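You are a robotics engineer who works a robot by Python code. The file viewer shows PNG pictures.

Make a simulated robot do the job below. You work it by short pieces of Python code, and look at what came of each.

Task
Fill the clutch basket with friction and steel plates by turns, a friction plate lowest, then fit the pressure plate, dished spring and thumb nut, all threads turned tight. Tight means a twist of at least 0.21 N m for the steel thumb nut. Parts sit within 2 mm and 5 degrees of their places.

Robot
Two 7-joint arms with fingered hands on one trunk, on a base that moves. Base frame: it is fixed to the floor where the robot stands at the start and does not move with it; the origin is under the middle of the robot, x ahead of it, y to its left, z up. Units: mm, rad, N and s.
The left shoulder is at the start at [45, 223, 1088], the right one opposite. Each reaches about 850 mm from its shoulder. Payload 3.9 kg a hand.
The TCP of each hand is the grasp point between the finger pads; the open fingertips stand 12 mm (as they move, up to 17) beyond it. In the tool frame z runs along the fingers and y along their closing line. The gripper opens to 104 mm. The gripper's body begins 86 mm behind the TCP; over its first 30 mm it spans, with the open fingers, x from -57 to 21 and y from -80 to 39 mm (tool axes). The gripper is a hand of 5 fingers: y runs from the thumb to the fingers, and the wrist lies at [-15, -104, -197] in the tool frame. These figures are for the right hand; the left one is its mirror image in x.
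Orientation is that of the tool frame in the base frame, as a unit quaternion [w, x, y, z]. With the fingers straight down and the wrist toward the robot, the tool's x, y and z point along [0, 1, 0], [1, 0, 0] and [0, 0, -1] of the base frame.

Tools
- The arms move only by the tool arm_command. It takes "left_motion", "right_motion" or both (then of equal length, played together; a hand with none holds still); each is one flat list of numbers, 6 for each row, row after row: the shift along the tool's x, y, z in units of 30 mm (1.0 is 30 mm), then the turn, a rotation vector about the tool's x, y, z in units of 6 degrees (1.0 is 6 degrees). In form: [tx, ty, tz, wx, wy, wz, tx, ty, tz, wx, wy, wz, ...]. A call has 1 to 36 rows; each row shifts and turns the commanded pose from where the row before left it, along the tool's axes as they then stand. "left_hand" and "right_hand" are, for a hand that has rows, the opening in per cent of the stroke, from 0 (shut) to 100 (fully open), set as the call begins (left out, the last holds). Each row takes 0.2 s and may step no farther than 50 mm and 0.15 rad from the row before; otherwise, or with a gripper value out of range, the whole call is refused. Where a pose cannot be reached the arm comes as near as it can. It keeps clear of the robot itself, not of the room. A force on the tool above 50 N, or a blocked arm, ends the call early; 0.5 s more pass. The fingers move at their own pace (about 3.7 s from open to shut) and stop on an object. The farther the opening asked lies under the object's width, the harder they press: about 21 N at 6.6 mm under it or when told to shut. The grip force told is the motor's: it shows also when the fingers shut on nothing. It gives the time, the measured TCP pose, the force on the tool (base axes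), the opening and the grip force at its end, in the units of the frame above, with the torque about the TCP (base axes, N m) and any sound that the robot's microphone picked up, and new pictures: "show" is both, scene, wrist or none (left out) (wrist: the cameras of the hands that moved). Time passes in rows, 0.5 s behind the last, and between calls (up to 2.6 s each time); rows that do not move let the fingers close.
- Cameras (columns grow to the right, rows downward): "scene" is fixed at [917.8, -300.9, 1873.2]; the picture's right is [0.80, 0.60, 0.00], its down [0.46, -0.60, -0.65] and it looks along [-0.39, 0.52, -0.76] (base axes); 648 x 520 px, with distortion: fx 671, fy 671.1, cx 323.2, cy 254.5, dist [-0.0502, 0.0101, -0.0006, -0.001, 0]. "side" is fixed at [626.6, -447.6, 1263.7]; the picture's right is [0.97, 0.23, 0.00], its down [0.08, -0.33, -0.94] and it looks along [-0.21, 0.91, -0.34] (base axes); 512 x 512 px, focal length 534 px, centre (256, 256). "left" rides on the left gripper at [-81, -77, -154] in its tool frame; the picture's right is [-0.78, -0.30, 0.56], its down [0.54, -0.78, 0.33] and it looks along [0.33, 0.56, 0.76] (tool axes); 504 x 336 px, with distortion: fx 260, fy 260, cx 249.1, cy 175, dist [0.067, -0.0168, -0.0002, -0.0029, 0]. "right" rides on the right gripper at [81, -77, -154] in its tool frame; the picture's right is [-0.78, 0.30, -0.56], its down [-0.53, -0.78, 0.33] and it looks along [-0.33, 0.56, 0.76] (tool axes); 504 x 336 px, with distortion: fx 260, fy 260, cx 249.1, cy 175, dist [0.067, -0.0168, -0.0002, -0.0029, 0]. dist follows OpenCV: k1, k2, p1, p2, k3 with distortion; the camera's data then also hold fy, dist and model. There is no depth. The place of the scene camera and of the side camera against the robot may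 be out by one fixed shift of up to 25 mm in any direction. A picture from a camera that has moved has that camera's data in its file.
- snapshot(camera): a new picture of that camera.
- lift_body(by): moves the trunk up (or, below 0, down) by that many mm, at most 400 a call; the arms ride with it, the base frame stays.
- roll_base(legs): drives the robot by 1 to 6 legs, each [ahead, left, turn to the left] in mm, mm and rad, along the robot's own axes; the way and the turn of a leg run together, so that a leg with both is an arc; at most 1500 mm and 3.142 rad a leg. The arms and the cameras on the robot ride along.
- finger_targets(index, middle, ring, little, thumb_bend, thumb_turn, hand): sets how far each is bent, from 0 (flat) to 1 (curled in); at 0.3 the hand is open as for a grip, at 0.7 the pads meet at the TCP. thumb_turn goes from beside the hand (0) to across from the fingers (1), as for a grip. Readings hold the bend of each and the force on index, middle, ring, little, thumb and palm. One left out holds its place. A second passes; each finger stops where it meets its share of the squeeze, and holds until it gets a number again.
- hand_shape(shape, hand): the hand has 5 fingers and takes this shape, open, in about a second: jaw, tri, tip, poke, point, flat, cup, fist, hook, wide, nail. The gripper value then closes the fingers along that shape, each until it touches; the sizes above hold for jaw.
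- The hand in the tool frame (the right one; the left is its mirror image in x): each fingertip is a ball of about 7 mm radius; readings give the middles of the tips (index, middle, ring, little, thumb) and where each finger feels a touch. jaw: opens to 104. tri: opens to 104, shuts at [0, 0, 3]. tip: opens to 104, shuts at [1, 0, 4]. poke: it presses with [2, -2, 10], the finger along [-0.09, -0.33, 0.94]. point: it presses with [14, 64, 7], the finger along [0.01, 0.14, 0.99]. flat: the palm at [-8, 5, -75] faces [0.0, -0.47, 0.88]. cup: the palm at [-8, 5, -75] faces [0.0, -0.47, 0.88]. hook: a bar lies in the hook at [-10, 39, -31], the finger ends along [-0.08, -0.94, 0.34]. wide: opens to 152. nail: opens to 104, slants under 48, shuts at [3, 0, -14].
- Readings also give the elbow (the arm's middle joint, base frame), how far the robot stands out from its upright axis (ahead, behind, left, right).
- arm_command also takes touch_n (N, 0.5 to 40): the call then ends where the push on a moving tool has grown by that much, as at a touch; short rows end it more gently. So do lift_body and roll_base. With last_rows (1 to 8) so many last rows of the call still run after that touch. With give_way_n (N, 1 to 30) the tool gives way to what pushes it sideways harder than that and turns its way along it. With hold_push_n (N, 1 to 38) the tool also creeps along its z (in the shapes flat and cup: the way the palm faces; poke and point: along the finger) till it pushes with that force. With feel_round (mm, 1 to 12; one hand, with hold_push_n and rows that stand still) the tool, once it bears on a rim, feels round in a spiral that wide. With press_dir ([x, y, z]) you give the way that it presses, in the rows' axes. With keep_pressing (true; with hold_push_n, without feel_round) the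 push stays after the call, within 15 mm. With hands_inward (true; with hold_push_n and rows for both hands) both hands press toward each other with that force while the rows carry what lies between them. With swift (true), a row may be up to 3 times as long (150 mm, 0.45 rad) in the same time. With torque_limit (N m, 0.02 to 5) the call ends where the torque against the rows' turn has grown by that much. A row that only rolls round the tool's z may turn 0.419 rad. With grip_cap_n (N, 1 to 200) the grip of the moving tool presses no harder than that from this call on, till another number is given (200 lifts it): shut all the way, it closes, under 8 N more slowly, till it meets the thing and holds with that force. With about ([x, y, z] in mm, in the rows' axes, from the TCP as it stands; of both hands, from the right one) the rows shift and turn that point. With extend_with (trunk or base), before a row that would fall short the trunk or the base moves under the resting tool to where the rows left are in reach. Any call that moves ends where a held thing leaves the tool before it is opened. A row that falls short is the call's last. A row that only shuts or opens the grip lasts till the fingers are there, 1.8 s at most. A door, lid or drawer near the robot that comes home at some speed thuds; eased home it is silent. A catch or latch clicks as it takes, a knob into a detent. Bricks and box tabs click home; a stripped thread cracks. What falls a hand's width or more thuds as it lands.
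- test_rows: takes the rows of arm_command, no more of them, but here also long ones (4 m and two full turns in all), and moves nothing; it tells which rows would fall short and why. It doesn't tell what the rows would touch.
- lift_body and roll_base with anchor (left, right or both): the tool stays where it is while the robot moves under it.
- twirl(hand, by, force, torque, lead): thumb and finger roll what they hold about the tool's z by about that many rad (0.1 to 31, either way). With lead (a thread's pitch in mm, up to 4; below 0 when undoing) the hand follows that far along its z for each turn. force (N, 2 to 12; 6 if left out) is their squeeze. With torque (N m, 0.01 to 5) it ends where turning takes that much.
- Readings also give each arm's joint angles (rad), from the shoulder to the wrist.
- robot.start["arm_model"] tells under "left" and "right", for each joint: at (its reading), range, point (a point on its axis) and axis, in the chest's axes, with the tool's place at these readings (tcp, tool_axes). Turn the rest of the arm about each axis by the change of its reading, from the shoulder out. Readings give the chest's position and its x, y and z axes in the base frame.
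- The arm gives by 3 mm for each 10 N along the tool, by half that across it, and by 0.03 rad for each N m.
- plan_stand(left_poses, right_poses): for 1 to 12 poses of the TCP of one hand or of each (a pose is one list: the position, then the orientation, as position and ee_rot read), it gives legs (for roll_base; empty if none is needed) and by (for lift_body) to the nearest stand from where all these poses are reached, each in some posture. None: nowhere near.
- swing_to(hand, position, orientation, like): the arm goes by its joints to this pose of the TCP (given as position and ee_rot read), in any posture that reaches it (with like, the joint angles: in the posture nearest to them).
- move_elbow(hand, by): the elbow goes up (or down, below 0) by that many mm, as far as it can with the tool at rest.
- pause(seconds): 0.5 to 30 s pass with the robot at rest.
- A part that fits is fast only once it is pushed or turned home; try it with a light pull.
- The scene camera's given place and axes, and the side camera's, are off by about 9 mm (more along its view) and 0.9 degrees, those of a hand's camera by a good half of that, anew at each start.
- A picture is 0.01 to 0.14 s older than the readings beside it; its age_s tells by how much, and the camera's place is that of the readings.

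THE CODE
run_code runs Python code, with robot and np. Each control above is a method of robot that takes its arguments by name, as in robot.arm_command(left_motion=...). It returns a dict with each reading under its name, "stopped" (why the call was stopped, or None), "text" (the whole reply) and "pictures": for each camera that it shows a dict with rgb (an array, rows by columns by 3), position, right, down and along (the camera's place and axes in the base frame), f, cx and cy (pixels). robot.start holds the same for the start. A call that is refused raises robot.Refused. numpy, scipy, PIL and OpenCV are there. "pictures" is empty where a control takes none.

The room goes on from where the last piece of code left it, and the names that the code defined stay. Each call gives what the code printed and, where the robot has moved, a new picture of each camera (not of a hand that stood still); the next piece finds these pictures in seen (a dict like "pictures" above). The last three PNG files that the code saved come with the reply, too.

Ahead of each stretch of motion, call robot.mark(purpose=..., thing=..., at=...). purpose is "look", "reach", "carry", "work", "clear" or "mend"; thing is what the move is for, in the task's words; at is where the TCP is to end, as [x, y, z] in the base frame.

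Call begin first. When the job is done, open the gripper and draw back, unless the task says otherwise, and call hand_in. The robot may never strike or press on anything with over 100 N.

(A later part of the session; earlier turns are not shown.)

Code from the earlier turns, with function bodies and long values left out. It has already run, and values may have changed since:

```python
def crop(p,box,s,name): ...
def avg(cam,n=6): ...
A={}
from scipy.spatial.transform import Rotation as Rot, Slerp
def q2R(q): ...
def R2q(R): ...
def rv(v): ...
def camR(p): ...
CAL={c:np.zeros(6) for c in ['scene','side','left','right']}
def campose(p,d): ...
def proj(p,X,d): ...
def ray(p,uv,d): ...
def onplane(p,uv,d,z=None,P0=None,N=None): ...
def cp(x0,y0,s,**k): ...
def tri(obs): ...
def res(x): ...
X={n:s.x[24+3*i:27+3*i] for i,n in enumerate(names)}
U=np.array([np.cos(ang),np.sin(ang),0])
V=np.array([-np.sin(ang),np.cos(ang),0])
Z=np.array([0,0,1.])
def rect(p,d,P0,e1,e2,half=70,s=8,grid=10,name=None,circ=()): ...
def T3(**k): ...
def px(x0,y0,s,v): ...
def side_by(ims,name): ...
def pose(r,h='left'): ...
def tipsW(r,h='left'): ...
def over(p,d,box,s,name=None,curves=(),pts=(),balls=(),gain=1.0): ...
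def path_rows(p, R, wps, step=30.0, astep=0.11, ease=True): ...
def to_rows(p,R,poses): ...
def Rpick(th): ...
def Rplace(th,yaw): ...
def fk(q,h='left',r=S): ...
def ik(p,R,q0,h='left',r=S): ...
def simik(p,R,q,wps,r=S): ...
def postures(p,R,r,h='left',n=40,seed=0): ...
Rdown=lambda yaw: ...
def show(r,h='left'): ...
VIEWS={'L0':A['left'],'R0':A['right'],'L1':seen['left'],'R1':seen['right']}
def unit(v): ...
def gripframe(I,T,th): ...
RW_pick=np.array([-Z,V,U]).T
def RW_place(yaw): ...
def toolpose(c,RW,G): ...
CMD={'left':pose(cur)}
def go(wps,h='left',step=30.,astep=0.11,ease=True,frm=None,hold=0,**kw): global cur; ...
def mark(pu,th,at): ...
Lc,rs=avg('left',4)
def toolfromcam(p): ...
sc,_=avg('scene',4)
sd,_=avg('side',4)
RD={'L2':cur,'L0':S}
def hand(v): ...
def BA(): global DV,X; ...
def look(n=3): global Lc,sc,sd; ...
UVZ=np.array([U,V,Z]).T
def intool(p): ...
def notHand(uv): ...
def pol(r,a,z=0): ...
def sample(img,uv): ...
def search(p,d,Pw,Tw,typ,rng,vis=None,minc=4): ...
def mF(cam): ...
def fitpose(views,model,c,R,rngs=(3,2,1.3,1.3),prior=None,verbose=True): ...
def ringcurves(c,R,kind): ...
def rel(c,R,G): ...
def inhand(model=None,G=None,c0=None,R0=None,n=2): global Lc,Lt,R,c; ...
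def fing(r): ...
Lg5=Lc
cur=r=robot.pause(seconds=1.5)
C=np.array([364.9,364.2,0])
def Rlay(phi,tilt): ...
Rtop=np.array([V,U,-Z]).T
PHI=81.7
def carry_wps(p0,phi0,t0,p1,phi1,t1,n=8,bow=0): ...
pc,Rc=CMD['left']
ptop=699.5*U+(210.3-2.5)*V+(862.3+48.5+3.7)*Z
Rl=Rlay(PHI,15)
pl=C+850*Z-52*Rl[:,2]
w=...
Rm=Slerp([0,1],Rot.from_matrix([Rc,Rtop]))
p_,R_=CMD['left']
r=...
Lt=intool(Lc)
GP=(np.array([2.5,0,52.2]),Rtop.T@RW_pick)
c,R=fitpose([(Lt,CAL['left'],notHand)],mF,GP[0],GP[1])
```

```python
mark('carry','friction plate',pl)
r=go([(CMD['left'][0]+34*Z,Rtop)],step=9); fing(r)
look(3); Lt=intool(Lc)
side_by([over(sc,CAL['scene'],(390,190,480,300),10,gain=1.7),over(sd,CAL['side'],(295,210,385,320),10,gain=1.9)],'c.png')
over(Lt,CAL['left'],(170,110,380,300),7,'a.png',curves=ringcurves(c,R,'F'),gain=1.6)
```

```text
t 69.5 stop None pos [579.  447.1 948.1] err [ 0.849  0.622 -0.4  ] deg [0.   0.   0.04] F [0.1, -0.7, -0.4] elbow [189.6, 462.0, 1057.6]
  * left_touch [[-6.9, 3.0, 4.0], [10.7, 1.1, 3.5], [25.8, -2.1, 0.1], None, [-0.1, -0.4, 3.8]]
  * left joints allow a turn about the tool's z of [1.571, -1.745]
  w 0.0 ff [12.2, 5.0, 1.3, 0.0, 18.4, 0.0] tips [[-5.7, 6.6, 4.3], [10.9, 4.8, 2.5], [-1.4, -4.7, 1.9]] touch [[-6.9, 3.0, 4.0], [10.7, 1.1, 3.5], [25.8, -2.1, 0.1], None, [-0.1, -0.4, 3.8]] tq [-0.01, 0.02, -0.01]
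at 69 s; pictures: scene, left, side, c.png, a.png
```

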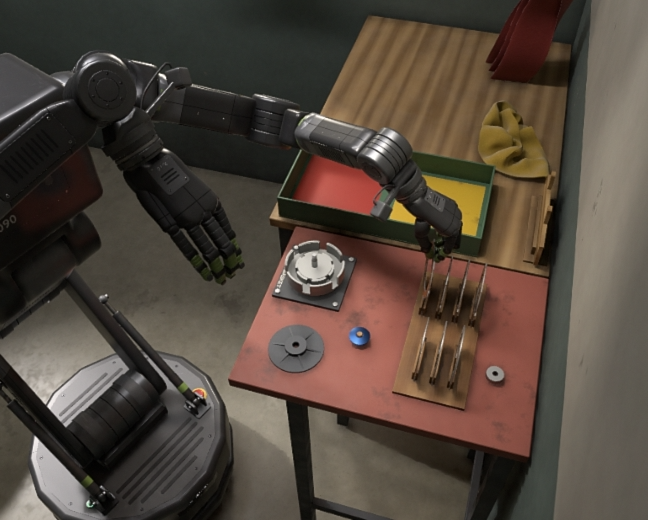

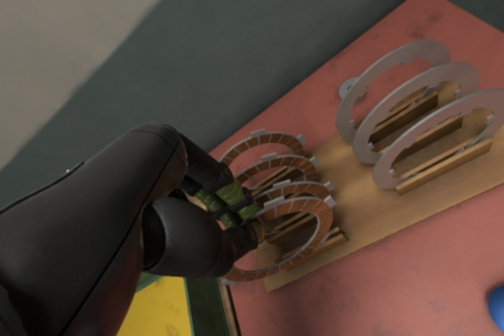

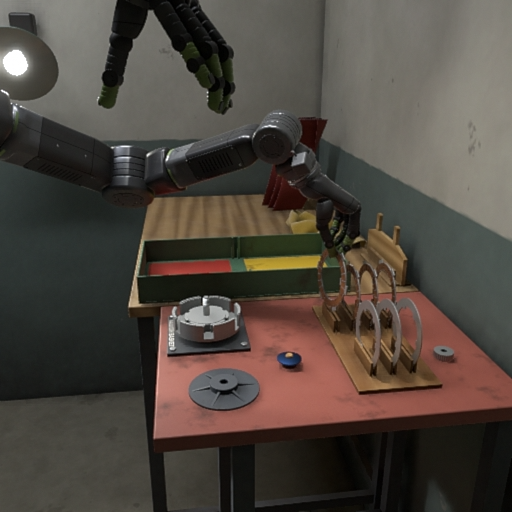

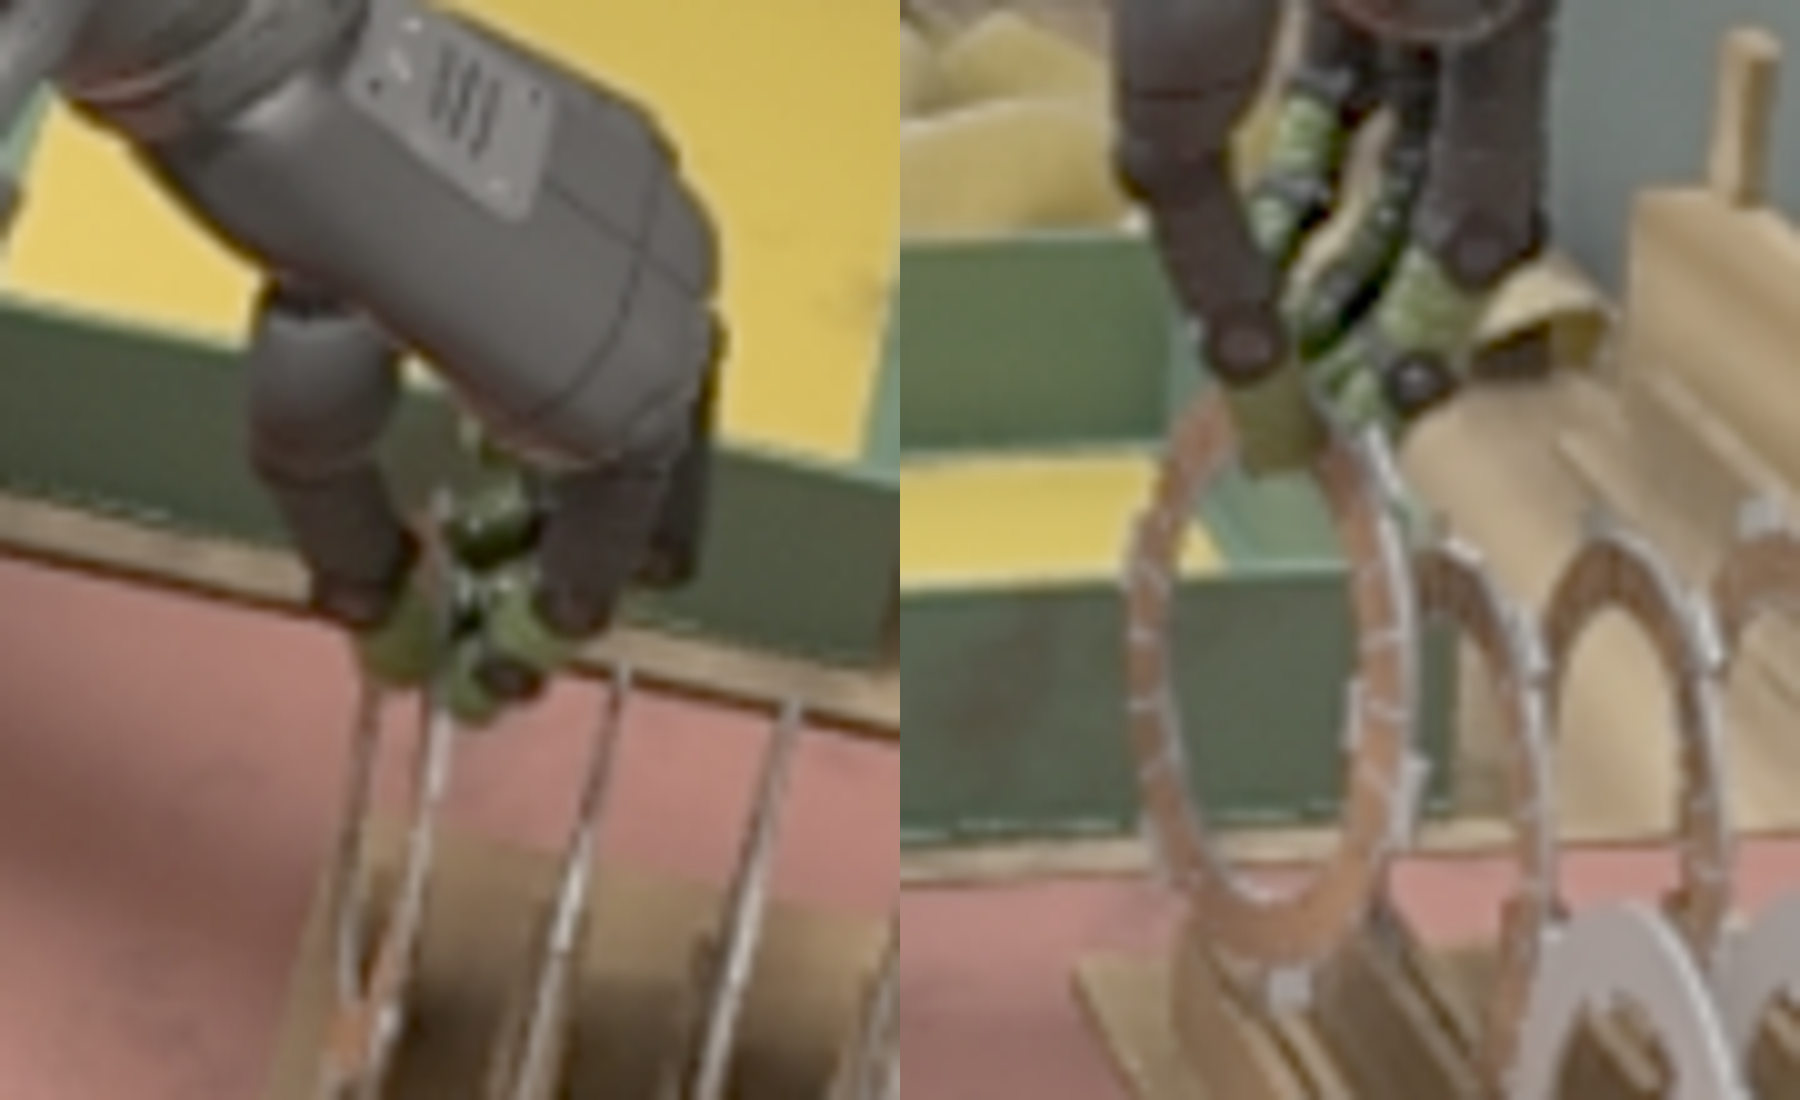

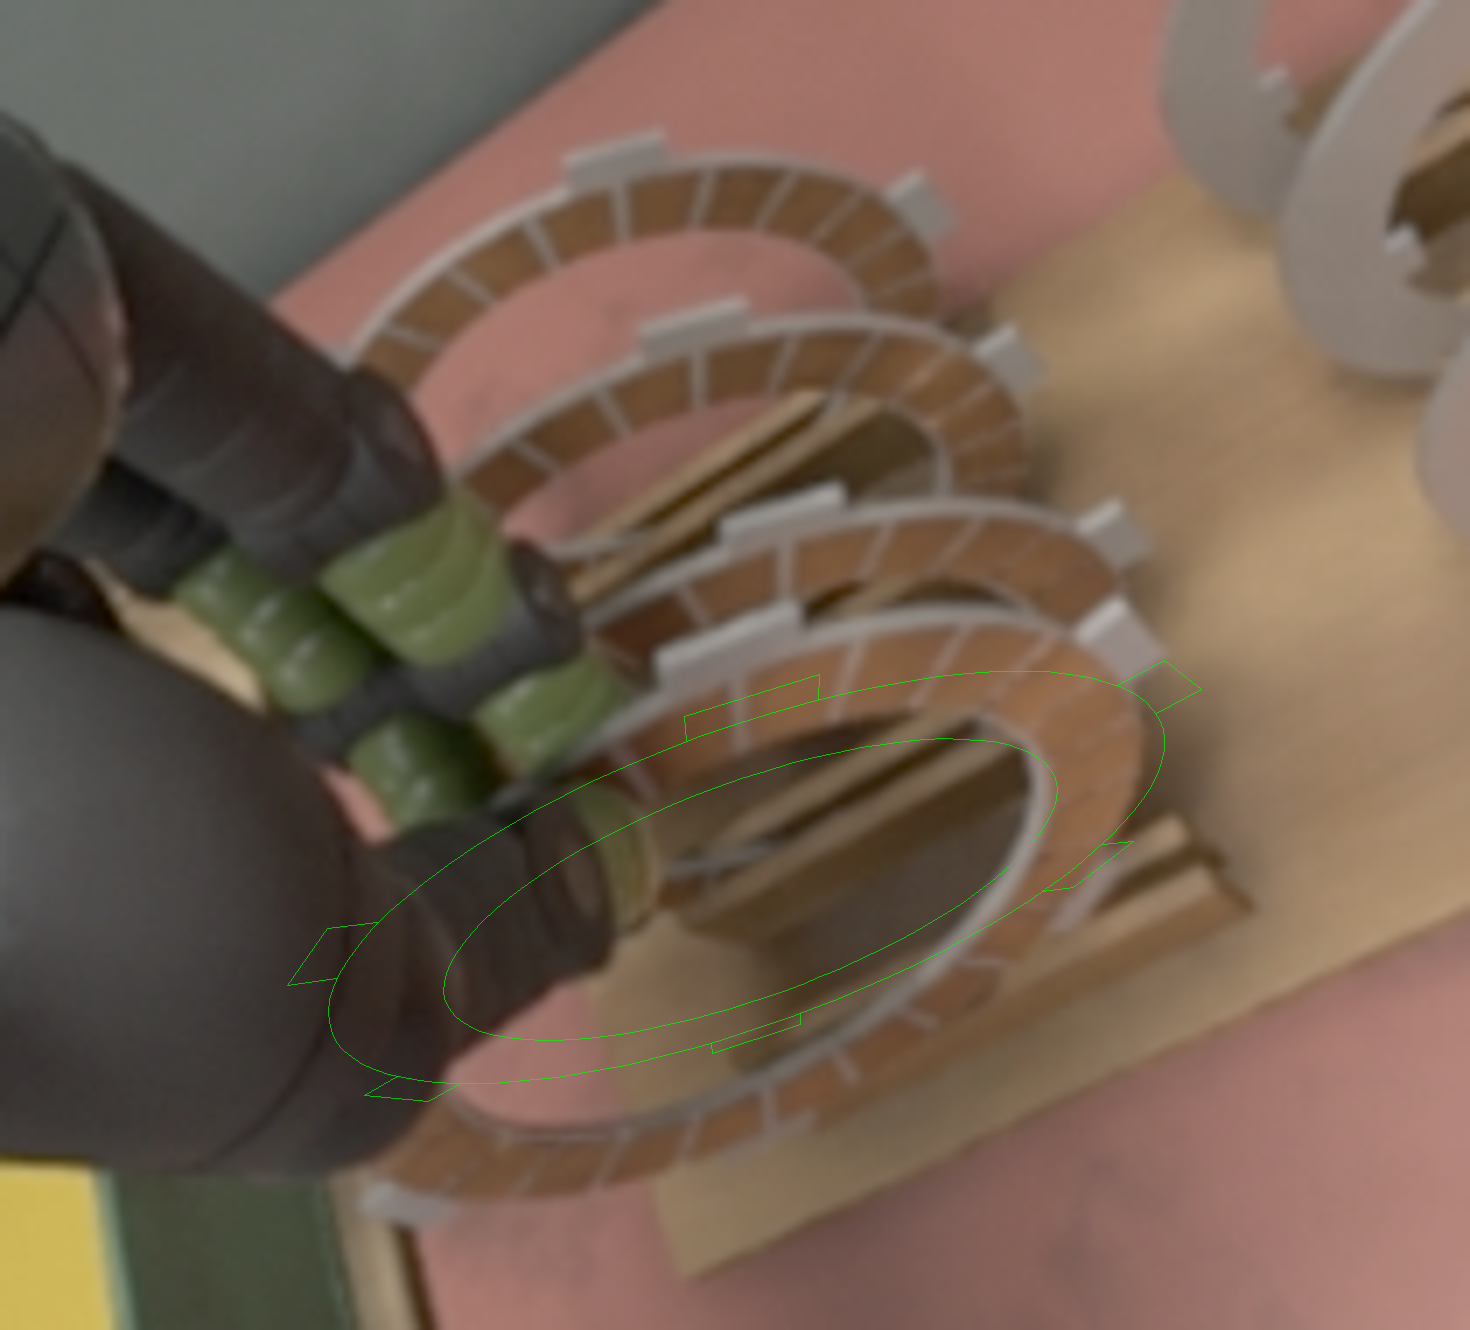

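```python
POLY_SHUT=np.array([(-5,200),(128,121),(160,119),(232,150),(252,185),(262,205),(267,238),(258,252),(236,263),(226,279),(150,285),(140,340),(-5,340)],np.float32)
POLY_WIDE=np.array([(-5,200),(128,121),(160,119),(215,125),(240,142),(238,160),(215,192),(190,198),(218,222),(250,278),(283,297),(300,322),(300,340),(-5,340)],np.float32)
HANDPOLY=POLY_WIDE
q=intool(Lg5); c_,R_=fitpose([(q,CAL['left'],notHand)],mF,np.array([-3.76,2.79,-3.04]),gripframe((-7.9,62.1,-4.7),(-1.0,-57.2,-3.7),22)[1]@rv(np.radians([.156,2.686,.667])))
ims=[]
for a in (210,150):
    e=R_@pol(1,a)[0];t=R_@pol(1,a+90)[0]
    ims.append(rect(q,CAL['left'],c_-1.5*R_[:,2]+50*e,t,e,16,24,grid=2))
side_by(ims,'a.png')
HANDPOLY=POLY_SHUT
ims=[]
for a in (-8.3,-68.3,171.7):
    e=pol(1,a)[0]; ims.append(rect(A['left'],CAL['left']+DV['L0'],C+845.5*Z+47*e,np.cross(e,Z),e,18,16,grid=2))
side_by(ims,'b.png')
rect(VIEWS['L3'],CAL['left'],(715.5+64.4)*U+65*V+861*Z,-V,Z,64,10,grid=5,name='c.png')
```

```text
n [124] med res px 0.13
at 69 s; pictures: a.png, b.png, c.png
```

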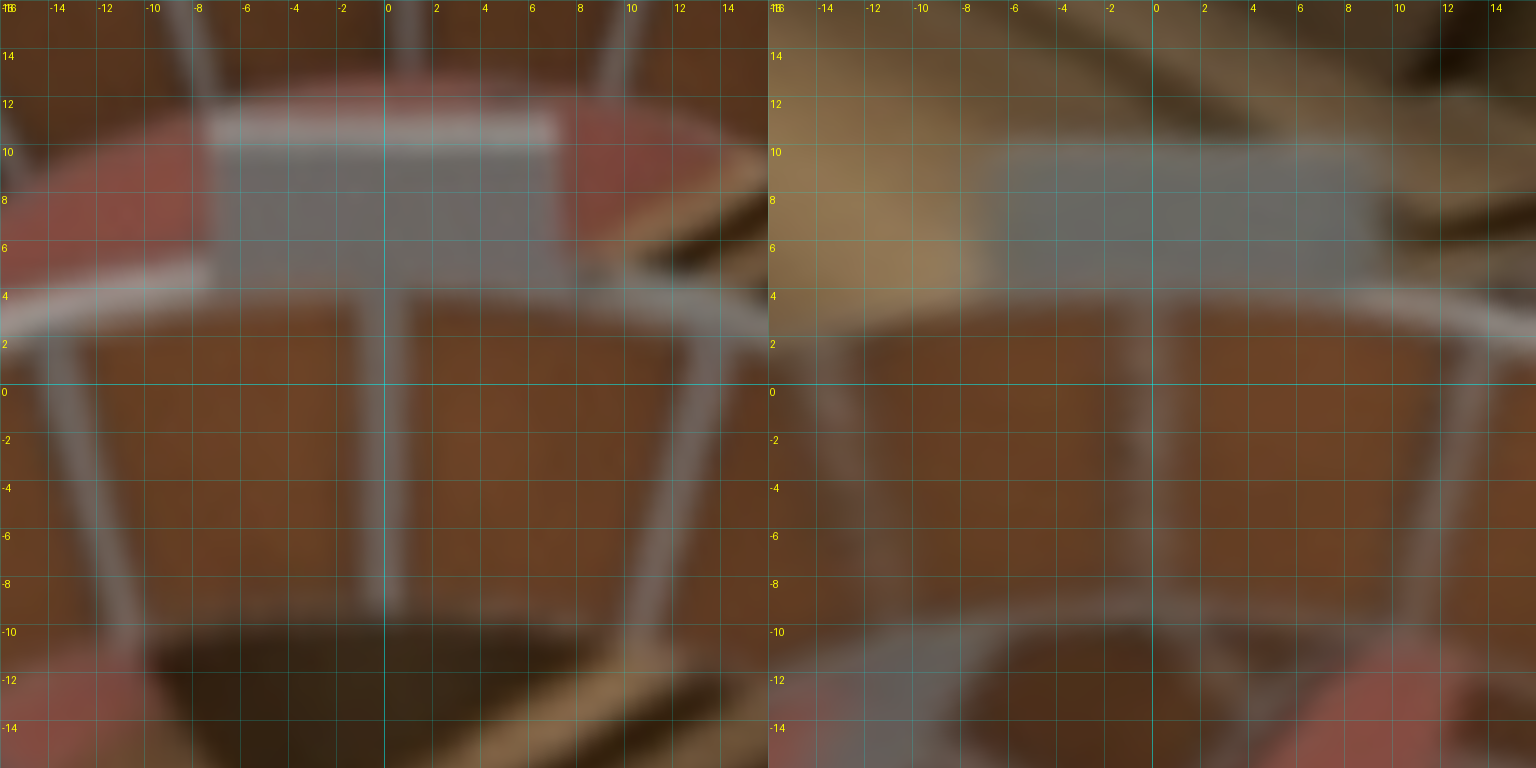

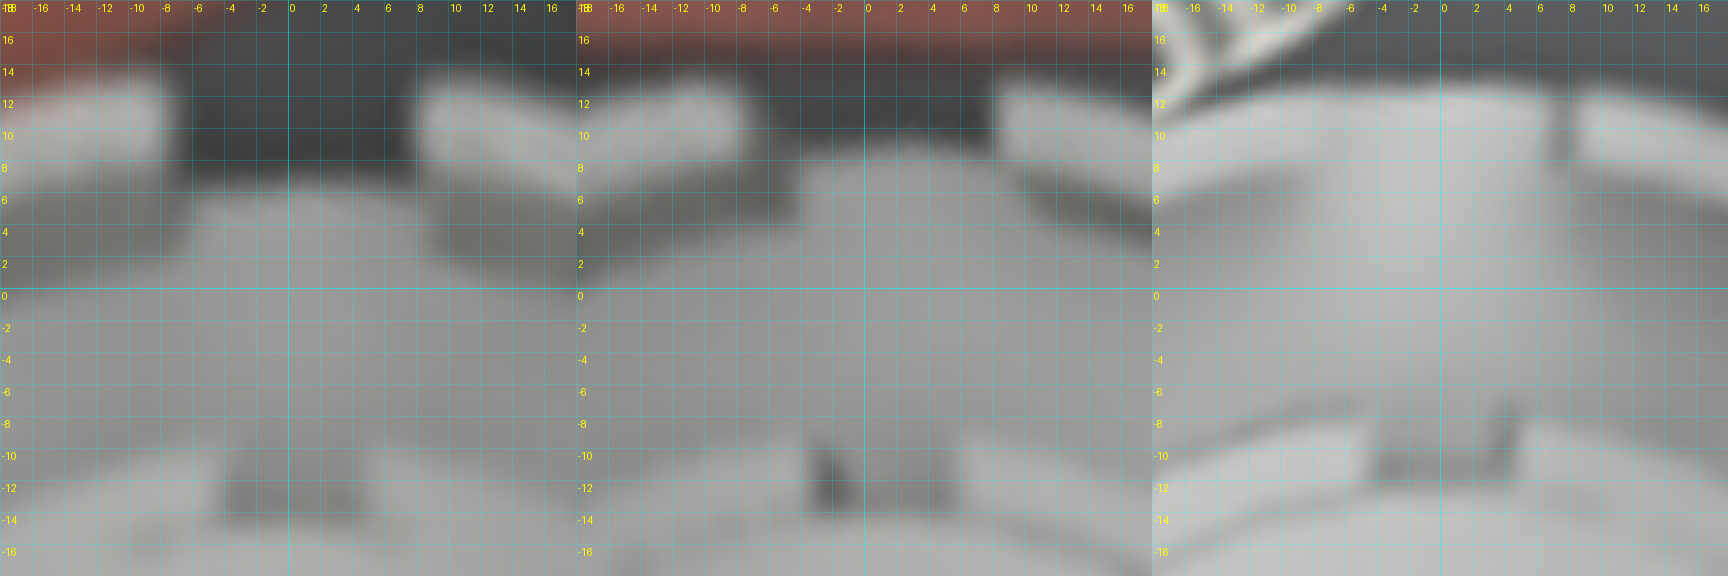

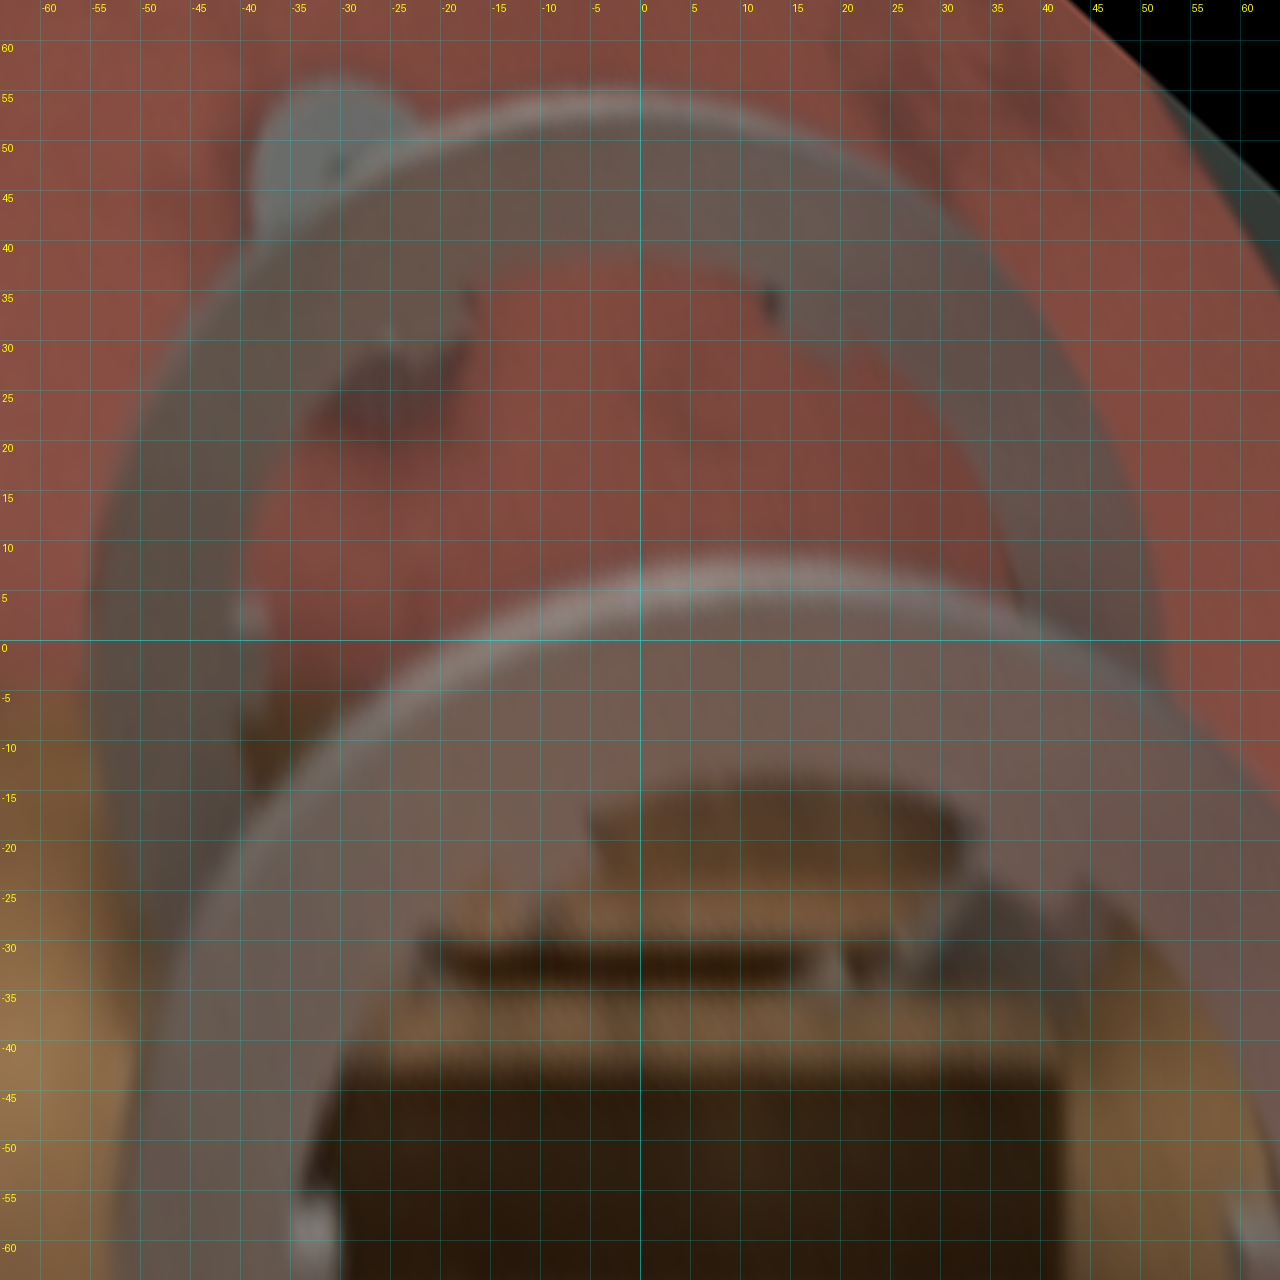

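```python
DIM={'F':dict(ro=54.1,ri=40.2,h=1.5,t0=54,t1=60,w=7.2),'S':dict(ro=54.0,ri=39.4,h=1.0,t0=39.2,t1=35.6,w=4.0)}
def outline(kind):
    D=DIM[kind];P=[];N=[]
    a=np.arange(0,360,4.)+2; off=np.abs((a-30+30)%60-30)
    ao=a[off>11] if kind=='F' else a; ai=a if kind=='F' else a[off>10]
    P+=[pol(D['ro'],ao),pol(D['ri'],ai)]; N+=[pol(1,ao),-pol(1,ai)]
    sg=1 if kind=='F' else -1
    for k in range(6):
        e=pol(1,30+60*k);t=pol(1,120+60*k)
        for s in (-.6,-.2,.2,.6): P.append(D['t1']*e+s*D['w']*t);N.append(sg*e)
        for s in (.35,.45,.55,.65,.75):
            for q in (-1,1): P.append((D['t0']+s*(D['t1']-D['t0']))*e+q*D['w']*t);N.append(q*t)
    return np.concatenate(P),np.concatenate(N)
def mSil(kind):
    def m(cam):
        P,N=outline(kind); h=DIM[kind]['h']; sg=np.sign(cam[2])
        P[:,2]=np.where(((cam-P)*N).sum(1)>0,-sg*h,sg*h); T=np.c_[-N[:,1],N[:,0],0*N[:,0]]; ty=np.zeros(len(P),int)
        if kind=='F' and np.linalg.norm(cam)<400:
            a=np.arange(0,360,15.); a=a[np.abs(pol(1,a+90)@unit(cam))<0.9]
            for r_ in (44,46,48,50): P=np.r_[P,pol(r_,a,sg*h)];T=np.r_[T,pol(1,a)];ty=np.r_[ty,np.ones(len(a),int)]
        return P,T,ty
    return m
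def ringcurves(c,R,kind,both=False):
    a=np.arange(0,361,4.); out=[]; D=DIM[kind]
    for h in ([-D['h'],D['h']] if both else [-D['h']]):
        for r_ in (D['ri'],D['ro']): out.append(c+pol(r_,a,h)@R.T)
        for k in range(6):
            e=pol(1,90+60*k)[0];t=pol(1,180+60*k)[0]; r0,r1,w_=D['t0'],D['t1'],D['w']
            out.append(c+(np.array([r0*e-w_*t,r1*e-w_*t,r1*e+w_*t,r0*e+w_*t])+h*Z)@R.T)
    return out
def score():
    return sum((abs(((proj(p,fitpose.c+P_@fitpose.R.T,d)-m)*n).sum(1))<.45).sum() for p,d,P_,m,n,w_ in fitpose.D)
def heldfit(kind,starts=None,save='a.png'):
    global c,R,Lt
    Lt=intool(Lc); best=[]
    if starts is None:
        starts=[]
        for ax in (-3,3,9):
            for az in (-12,-6,0):
                Q=rv(np.radians([ax,0,az])); starts.append((np.array([0,0.5,3.7])+Q@np.array([3,0,48.8]),Q@GP[1]))
    for c0,R0 in starts:
        c_,R_=fitpose([(Lt,CAL['left'],notHand)],mSil(kind),c0,R0,rngs=(4,2.5,1.5,1.2),verbose=False); fitpose.c,fitpose.R=c_,R_; best.append((score(),c_,R_))
    best.sort(key=lambda b:-b[0])
    for b in best[:3]: print('  held',b[0],b[1],np.degrees(Rot.from_matrix(b[2]@GP[1].T).as_rotvec()))
    c,R=best[0][1:]
    if save: over(Lt,CAL['left'],(200,170,370,310),9,save,curves=ringcurves(c,R,kind),gain=1.5)
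heldfit('F')
```

```text
held 169 [ 4.438 -4.994 49.085] [ 5.012  1.372 -9.912]
  held 89 [ 6.502  1.301 61.677] [ 5.752 -1.536 -6.877]
  held 86 [ 4.943 -5.343 55.356] [  6.34   -0.298 -12.98 ]
at 69 s; pictures: a.png
```

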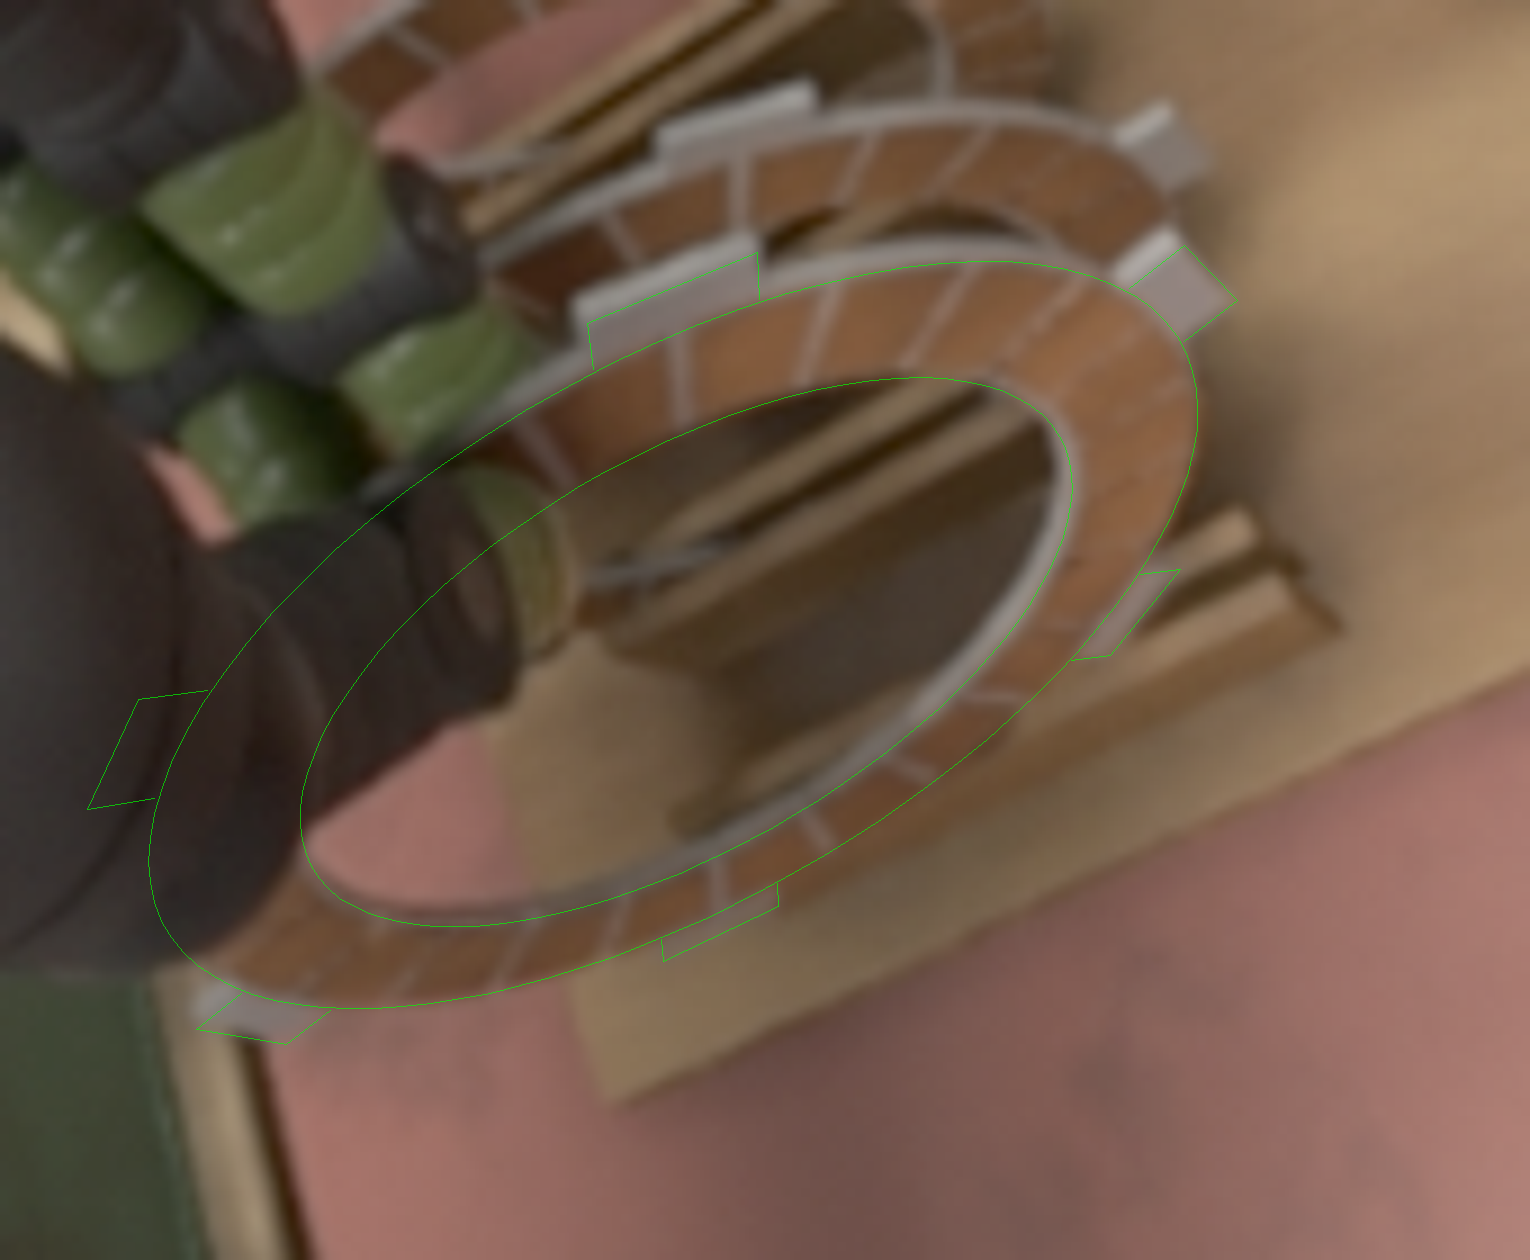

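```python
def Rplate(phi,tilt): return Rlay(phi,tilt)@GP[1]
def tool_for(cw,Rw): 
    Q=Rw@R.T; return cw-Q@c,Q
def carry(ztop=902,zend=868,tilt=17,off=np.zeros(3),phi=None):
    phi=PHI if phi is None else phi
    p0,R0=CMD['left']; p1,R1=tool_for(C+off+ztop*Z,Rplate(phi,tilt)); dv=Rot.from_matrix(Rlay(phi,tilt).T@R1).as_rotvec()
    w=[(p,Q@rv(dv*(i+1)/8)) for i,(p,Q) in enumerate(carry_wps(p0,21.15,90,p1,phi,tilt,bow=22))]
    return w+[(p1-(ztop-zend)*Z,R1)]
w=carry()
print(robot.test_rows(left_motion=to_rows(*CMD['left'],w))['text'])
mark('carry','friction plate',w[-1][0])
r=go(w,step=16,astep=0.09); fing(r); print(r['left_joint angles'])
look(4); heldfit('F',[(c,R)])
p_,R_=CMD['left']; cw,Rw=p_+R_@c,R_@R
side_by([over(sc,CAL['scene'],(265,185,365,315),8,curves=ringcurves(cw,Rw,'F'),gain=1.3),over(sd,CAL['side'],(160,235,260,365),8,curves=ringcurves(cw,Rw,'F'),gain=1.5)],'c.png')
```

```text
every row is in reach
left fingertips at the last pose, as now bent (base frame): [[381.0, 408.0, 874.0], [365.0, 411.0, 874.0], [349.0, 417.0, 874.0], [337.0, 429.0, 876.0], [375.0, 406.0, 885.0]]
t 74.0 stop None pos [377.1 411.5 880.2] err [ 1.736  1.095 -2.274] deg [-0.12 -0.   -0.14] F [0.9, 2.6, 0.3] elbow [57.0, 519.4, 1067.8]
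  * left_touch [[-5.8, 3.5, 4.0], [10.2, 0.8, 3.0], [27.3, -2.1, 0.6], None, [0.6, -0.7, 3.5]]
  * left joints allow a turn about the tool's z of [2.269, -1.047]
  w 0.0 ff [13.4, 4.7, 1.6, 0.1, 19.9, 0.0] tips [[-5.7, 6.6, 4.3], [11.1, 6.0, 4.4], [-0.1, -5.1, 2.4]] touch [[-5.8, 3.5, 4.0], [10.2, 0.8, 3.0], [27.3, -2.1, 0.6], None, [0.6, -0.7, 3.5]] tq [0.0, 0.02, 0.02]
[0.187, 1.147, -0.166, 1.429, 1.714, -1.517, 1.25]
  held 127 [ 3.247 -3.915 50.372] [ 5.507 -0.606 -8.676]
at 74 s; pictures: scene, left, side, a.png, c.png
```

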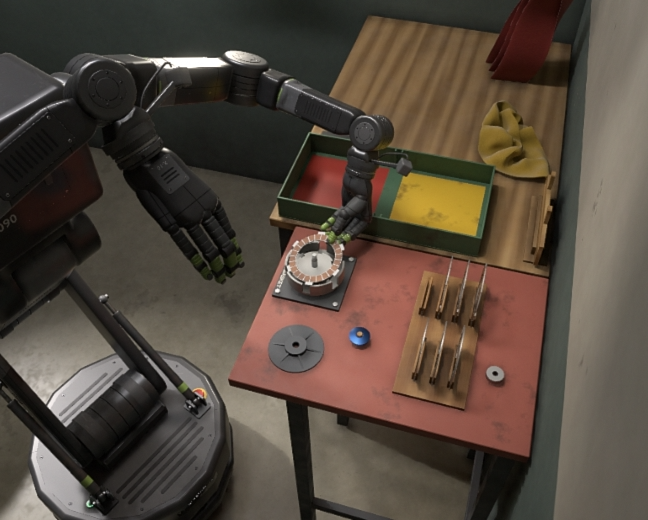

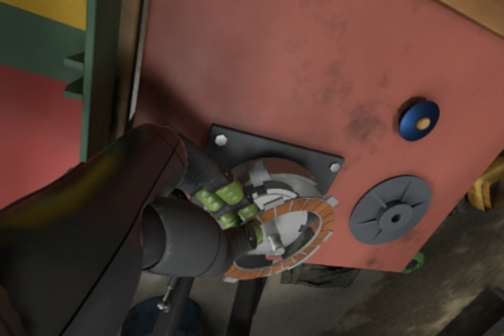

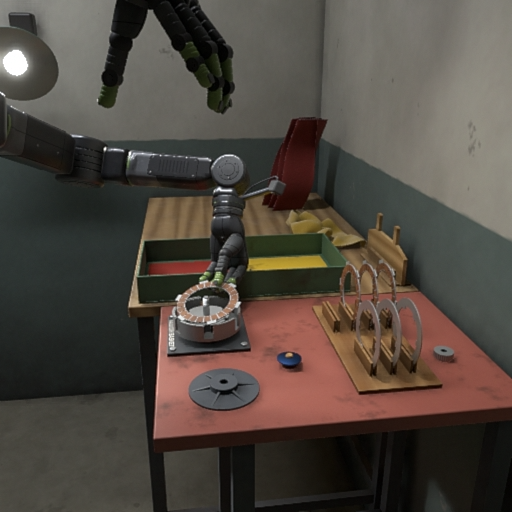

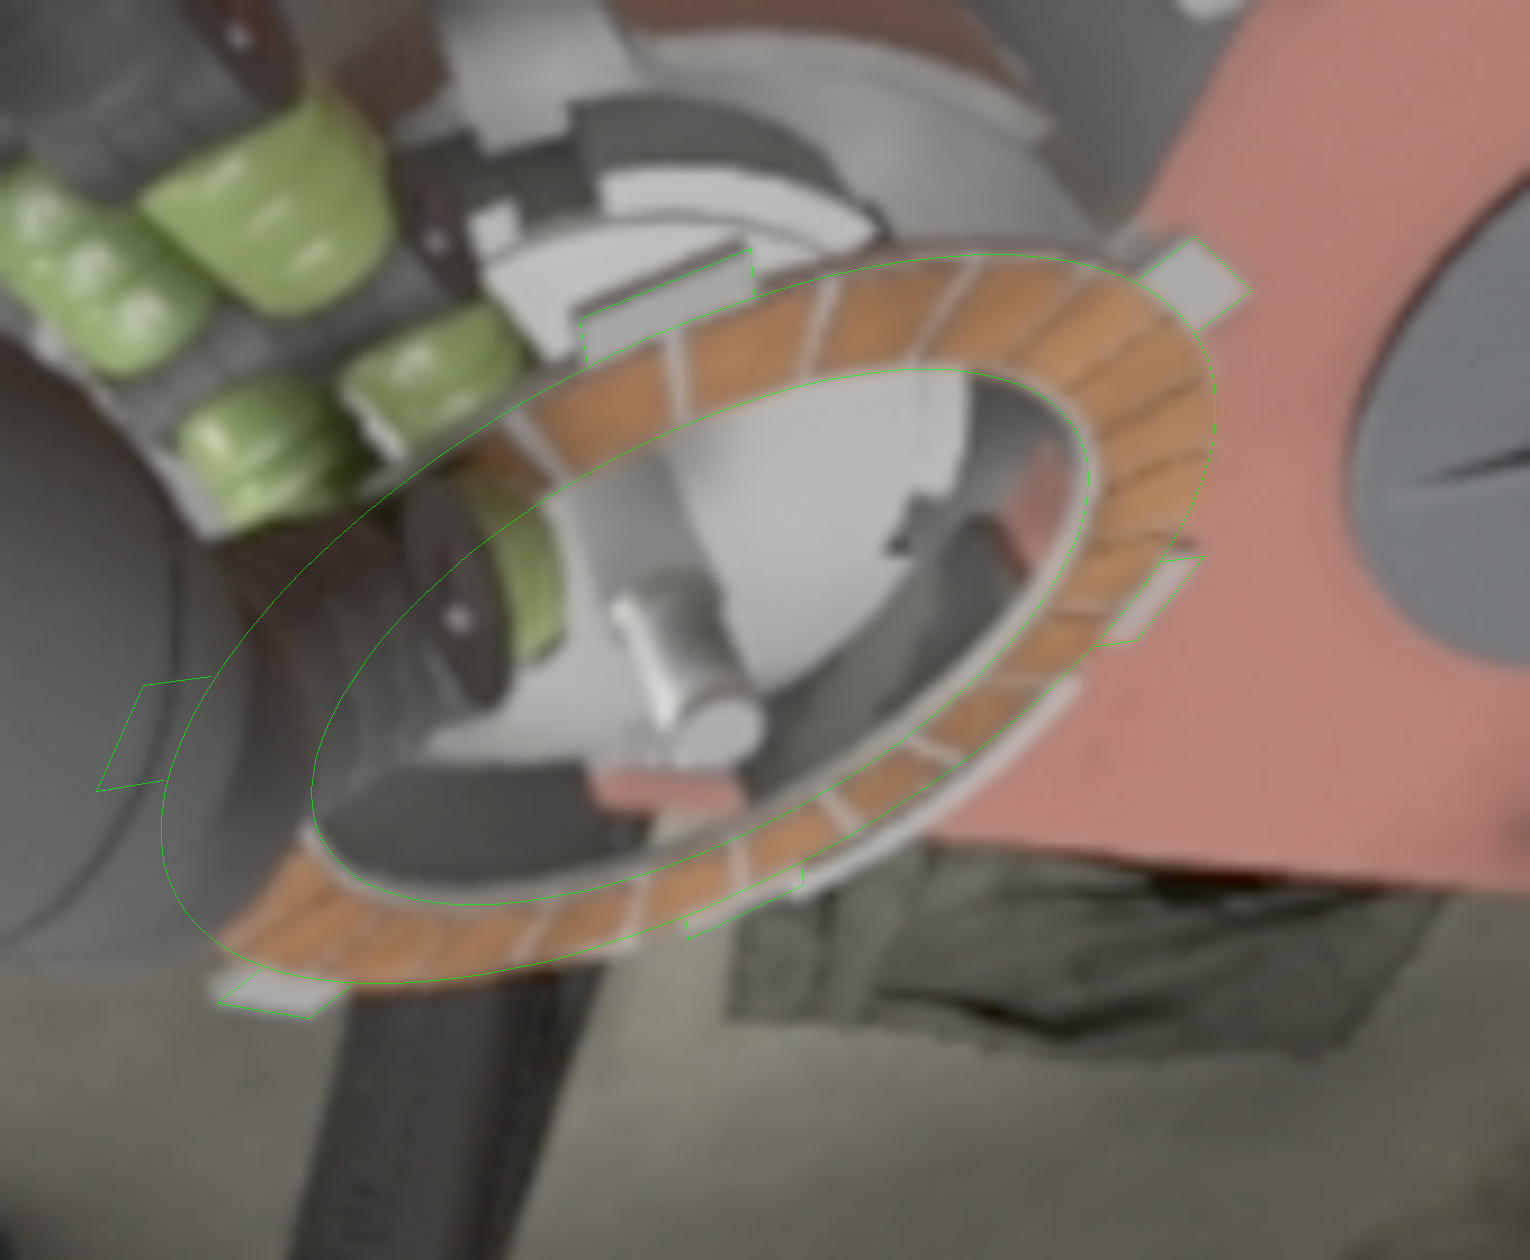

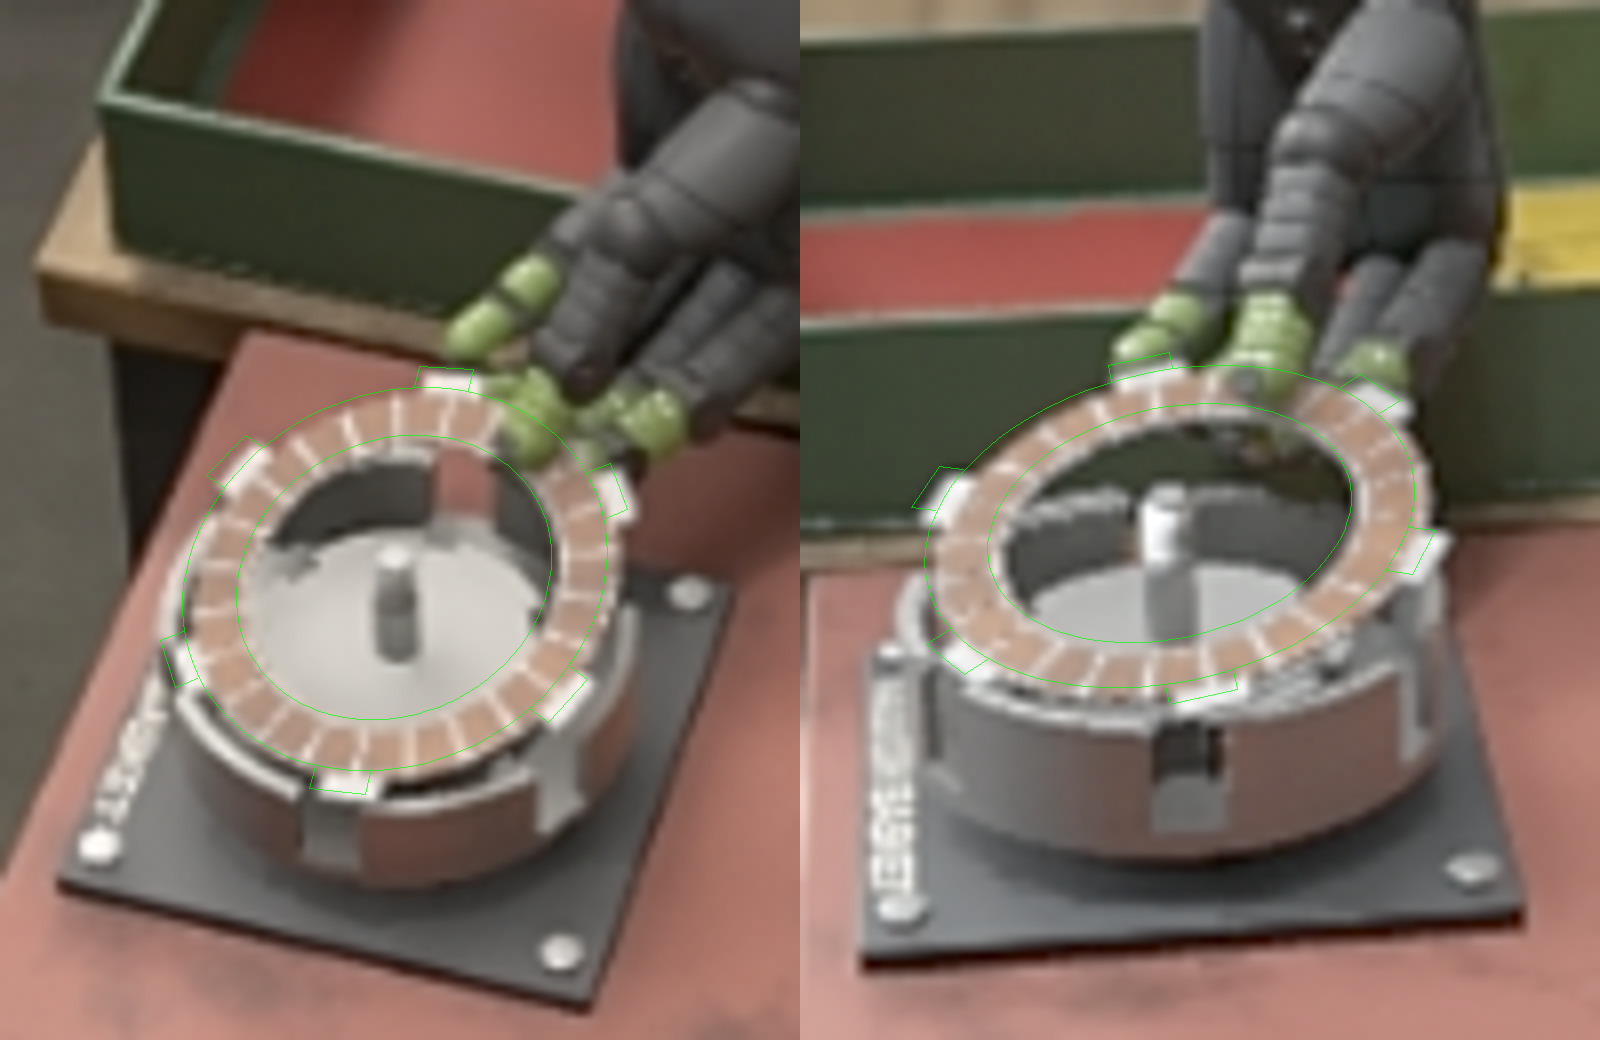

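```python
VIEWS['L4']=Lc; RD['L4']=cur
def mTop(kind):
    def m(cam):
        P,N=outline(kind); h=DIM[kind]['h']; sg=np.sign(cam[2])
        P[:,2]=sg*h; T=np.c_[-N[:,1],N[:,0],0*N[:,0]]; ty=np.zeros(len(P),int)
        if kind=='F':
            P[:,2]=sg*1.2
            a=np.arange(0,360,15.); a=a[np.abs(pol(1,a+90)@unit(cam))<0.65]
            for r_ in (44,46,48,50): P=np.r_[P,pol(r_,a,sg*1.3)];T=np.r_[T,pol(1,a)];ty=np.r_[ty,np.ones(len(a),int)]
        return P,T,ty
    return m
c,R=fitpose([(Lt,CAL['left'],notHand)],mTop('F'),c,R); print(c,np.degrees(Rot.from_matrix(R@GP[1].T).as_rotvec()))
BK=dict(x=364.9,y=364.2,a=-8.3,zr=846,ro=60.4,ri=55.4,w=8.0,zf=822,rh=38.6,zh=839,wh=4.8,zs=872.4,zb=806,hb=68.5,ab=21.15)
def bmodel(B):
    P=[];T=[]
    def add(p,t): P.append(np.atleast_2d(p));T.append(np.broadcast_to(t,np.atleast_2d(p).shape))
    for k in range(6):
        a0=B['a']+60*k; a=a0+np.arange(12,49,4.); e=pol(1,a0)[0];t=pol(1,a0+90)[0]
        add(pol(B['ro'],a,B['zr']),pol(1,a+90)); add(pol(B['ri'],a,B['zr']),pol(1,a+90)); add(pol(B['rh'],a[::2],B['zh']),pol(1,a[::2]+90)); add(pol(B['ri'],a[::2],B['zf']),pol(1,a[::2]+90))
        a=a0+np.array([-4,0,4.]); add(pol(B['ro'],a,B['zf']),pol(1,a+90))
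        for q in (-1,1):
            for rr in (B['ro'],B['ri']):
                for z in (.2,.4,.6,.8): add(np.sqrt(rr**2-64)*e+q*B['w']*t+(B['zf']+z*(B['zr']-B['zf']))*Z,Z)
            for rr in (56.6,57.4,58.2): add(rr*e+q*B['w']*t+B['zr']*Z,e)
            for rr in (35.5,36.2,37): add(rr*e+q*B['wh']*t+B['zh']*Z,e)
    for k in range(4):
        e=pol(1,B['ab']+90*k)[0];t=pol(1,B['ab']+90*k+90)[0]
        for s in np.linspace(-62,62,16): add(B['hb']*e+s*t+B['zb']*Z,t)
    return np.concatenate(P)+[B['x'],B['y'],0],np.concatenate(T)
def inbasket(Q,B):
    d=Q-[B['x'],B['y'],0]; r=np.hypot(d[...,0],d[...,1]); z=d[...,2]
    a=np.radians((np.degrees(np.arctan2(d[...,1],d[...,0]))-B['a']+30)%60-30); lat=np.abs(r*np.sin(a))
    return ((r<B['ro'])&(r>B['ri'])&(lat>B['w'])&(z<B['zr'])&(z>815))|((r<B['ro'])&(z<B['zf'])&(z>815))|((r<B['rh'])&((lat>B['wh'])|(r<34))&(z<B['zh']))|((r<7.5)&(z<B['zs']+1))
def bvisible(P,cam,B,plate=None):
    D=cam-P; D/=np.linalg.norm(D,axis=1)[:,None]; s=np.arange(1.0,150,1.0)
    Q=P[:,None]+s[None,:,None]*D[:,None]; hid=inbasket(Q,B).any(1)|inbasket(Q[:,9:]-1.8*Z,B).any(1)
    if plate is not None:
        cw,Rw=plate; n=Rw[:,2]; tt=((cw-P)@n)/(D@n); q=(P+tt[:,None]*D-cw)@Rw; rr=np.hypot(q[:,0],q[:,1]); hid|=(tt>-4)&(rr>33)&(rr<64)
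    return ~hid
over(Lc,CAL['left'],(190,90,450,300),6,'a.png',pts=[X[n] for n in ('B2','B3','PP','peg','stud','T1')]+list(bmodel(BK)[0][bvisible(bmodel(BK)[0],Lc['position'],BK,(cw,Rw))]))
```

```text
n [205] med res px 0.28
[ 3.187 -4.165 50.319] [ 5.506 -0.51  -8.744]
at 74 s; pictures: a.png
```

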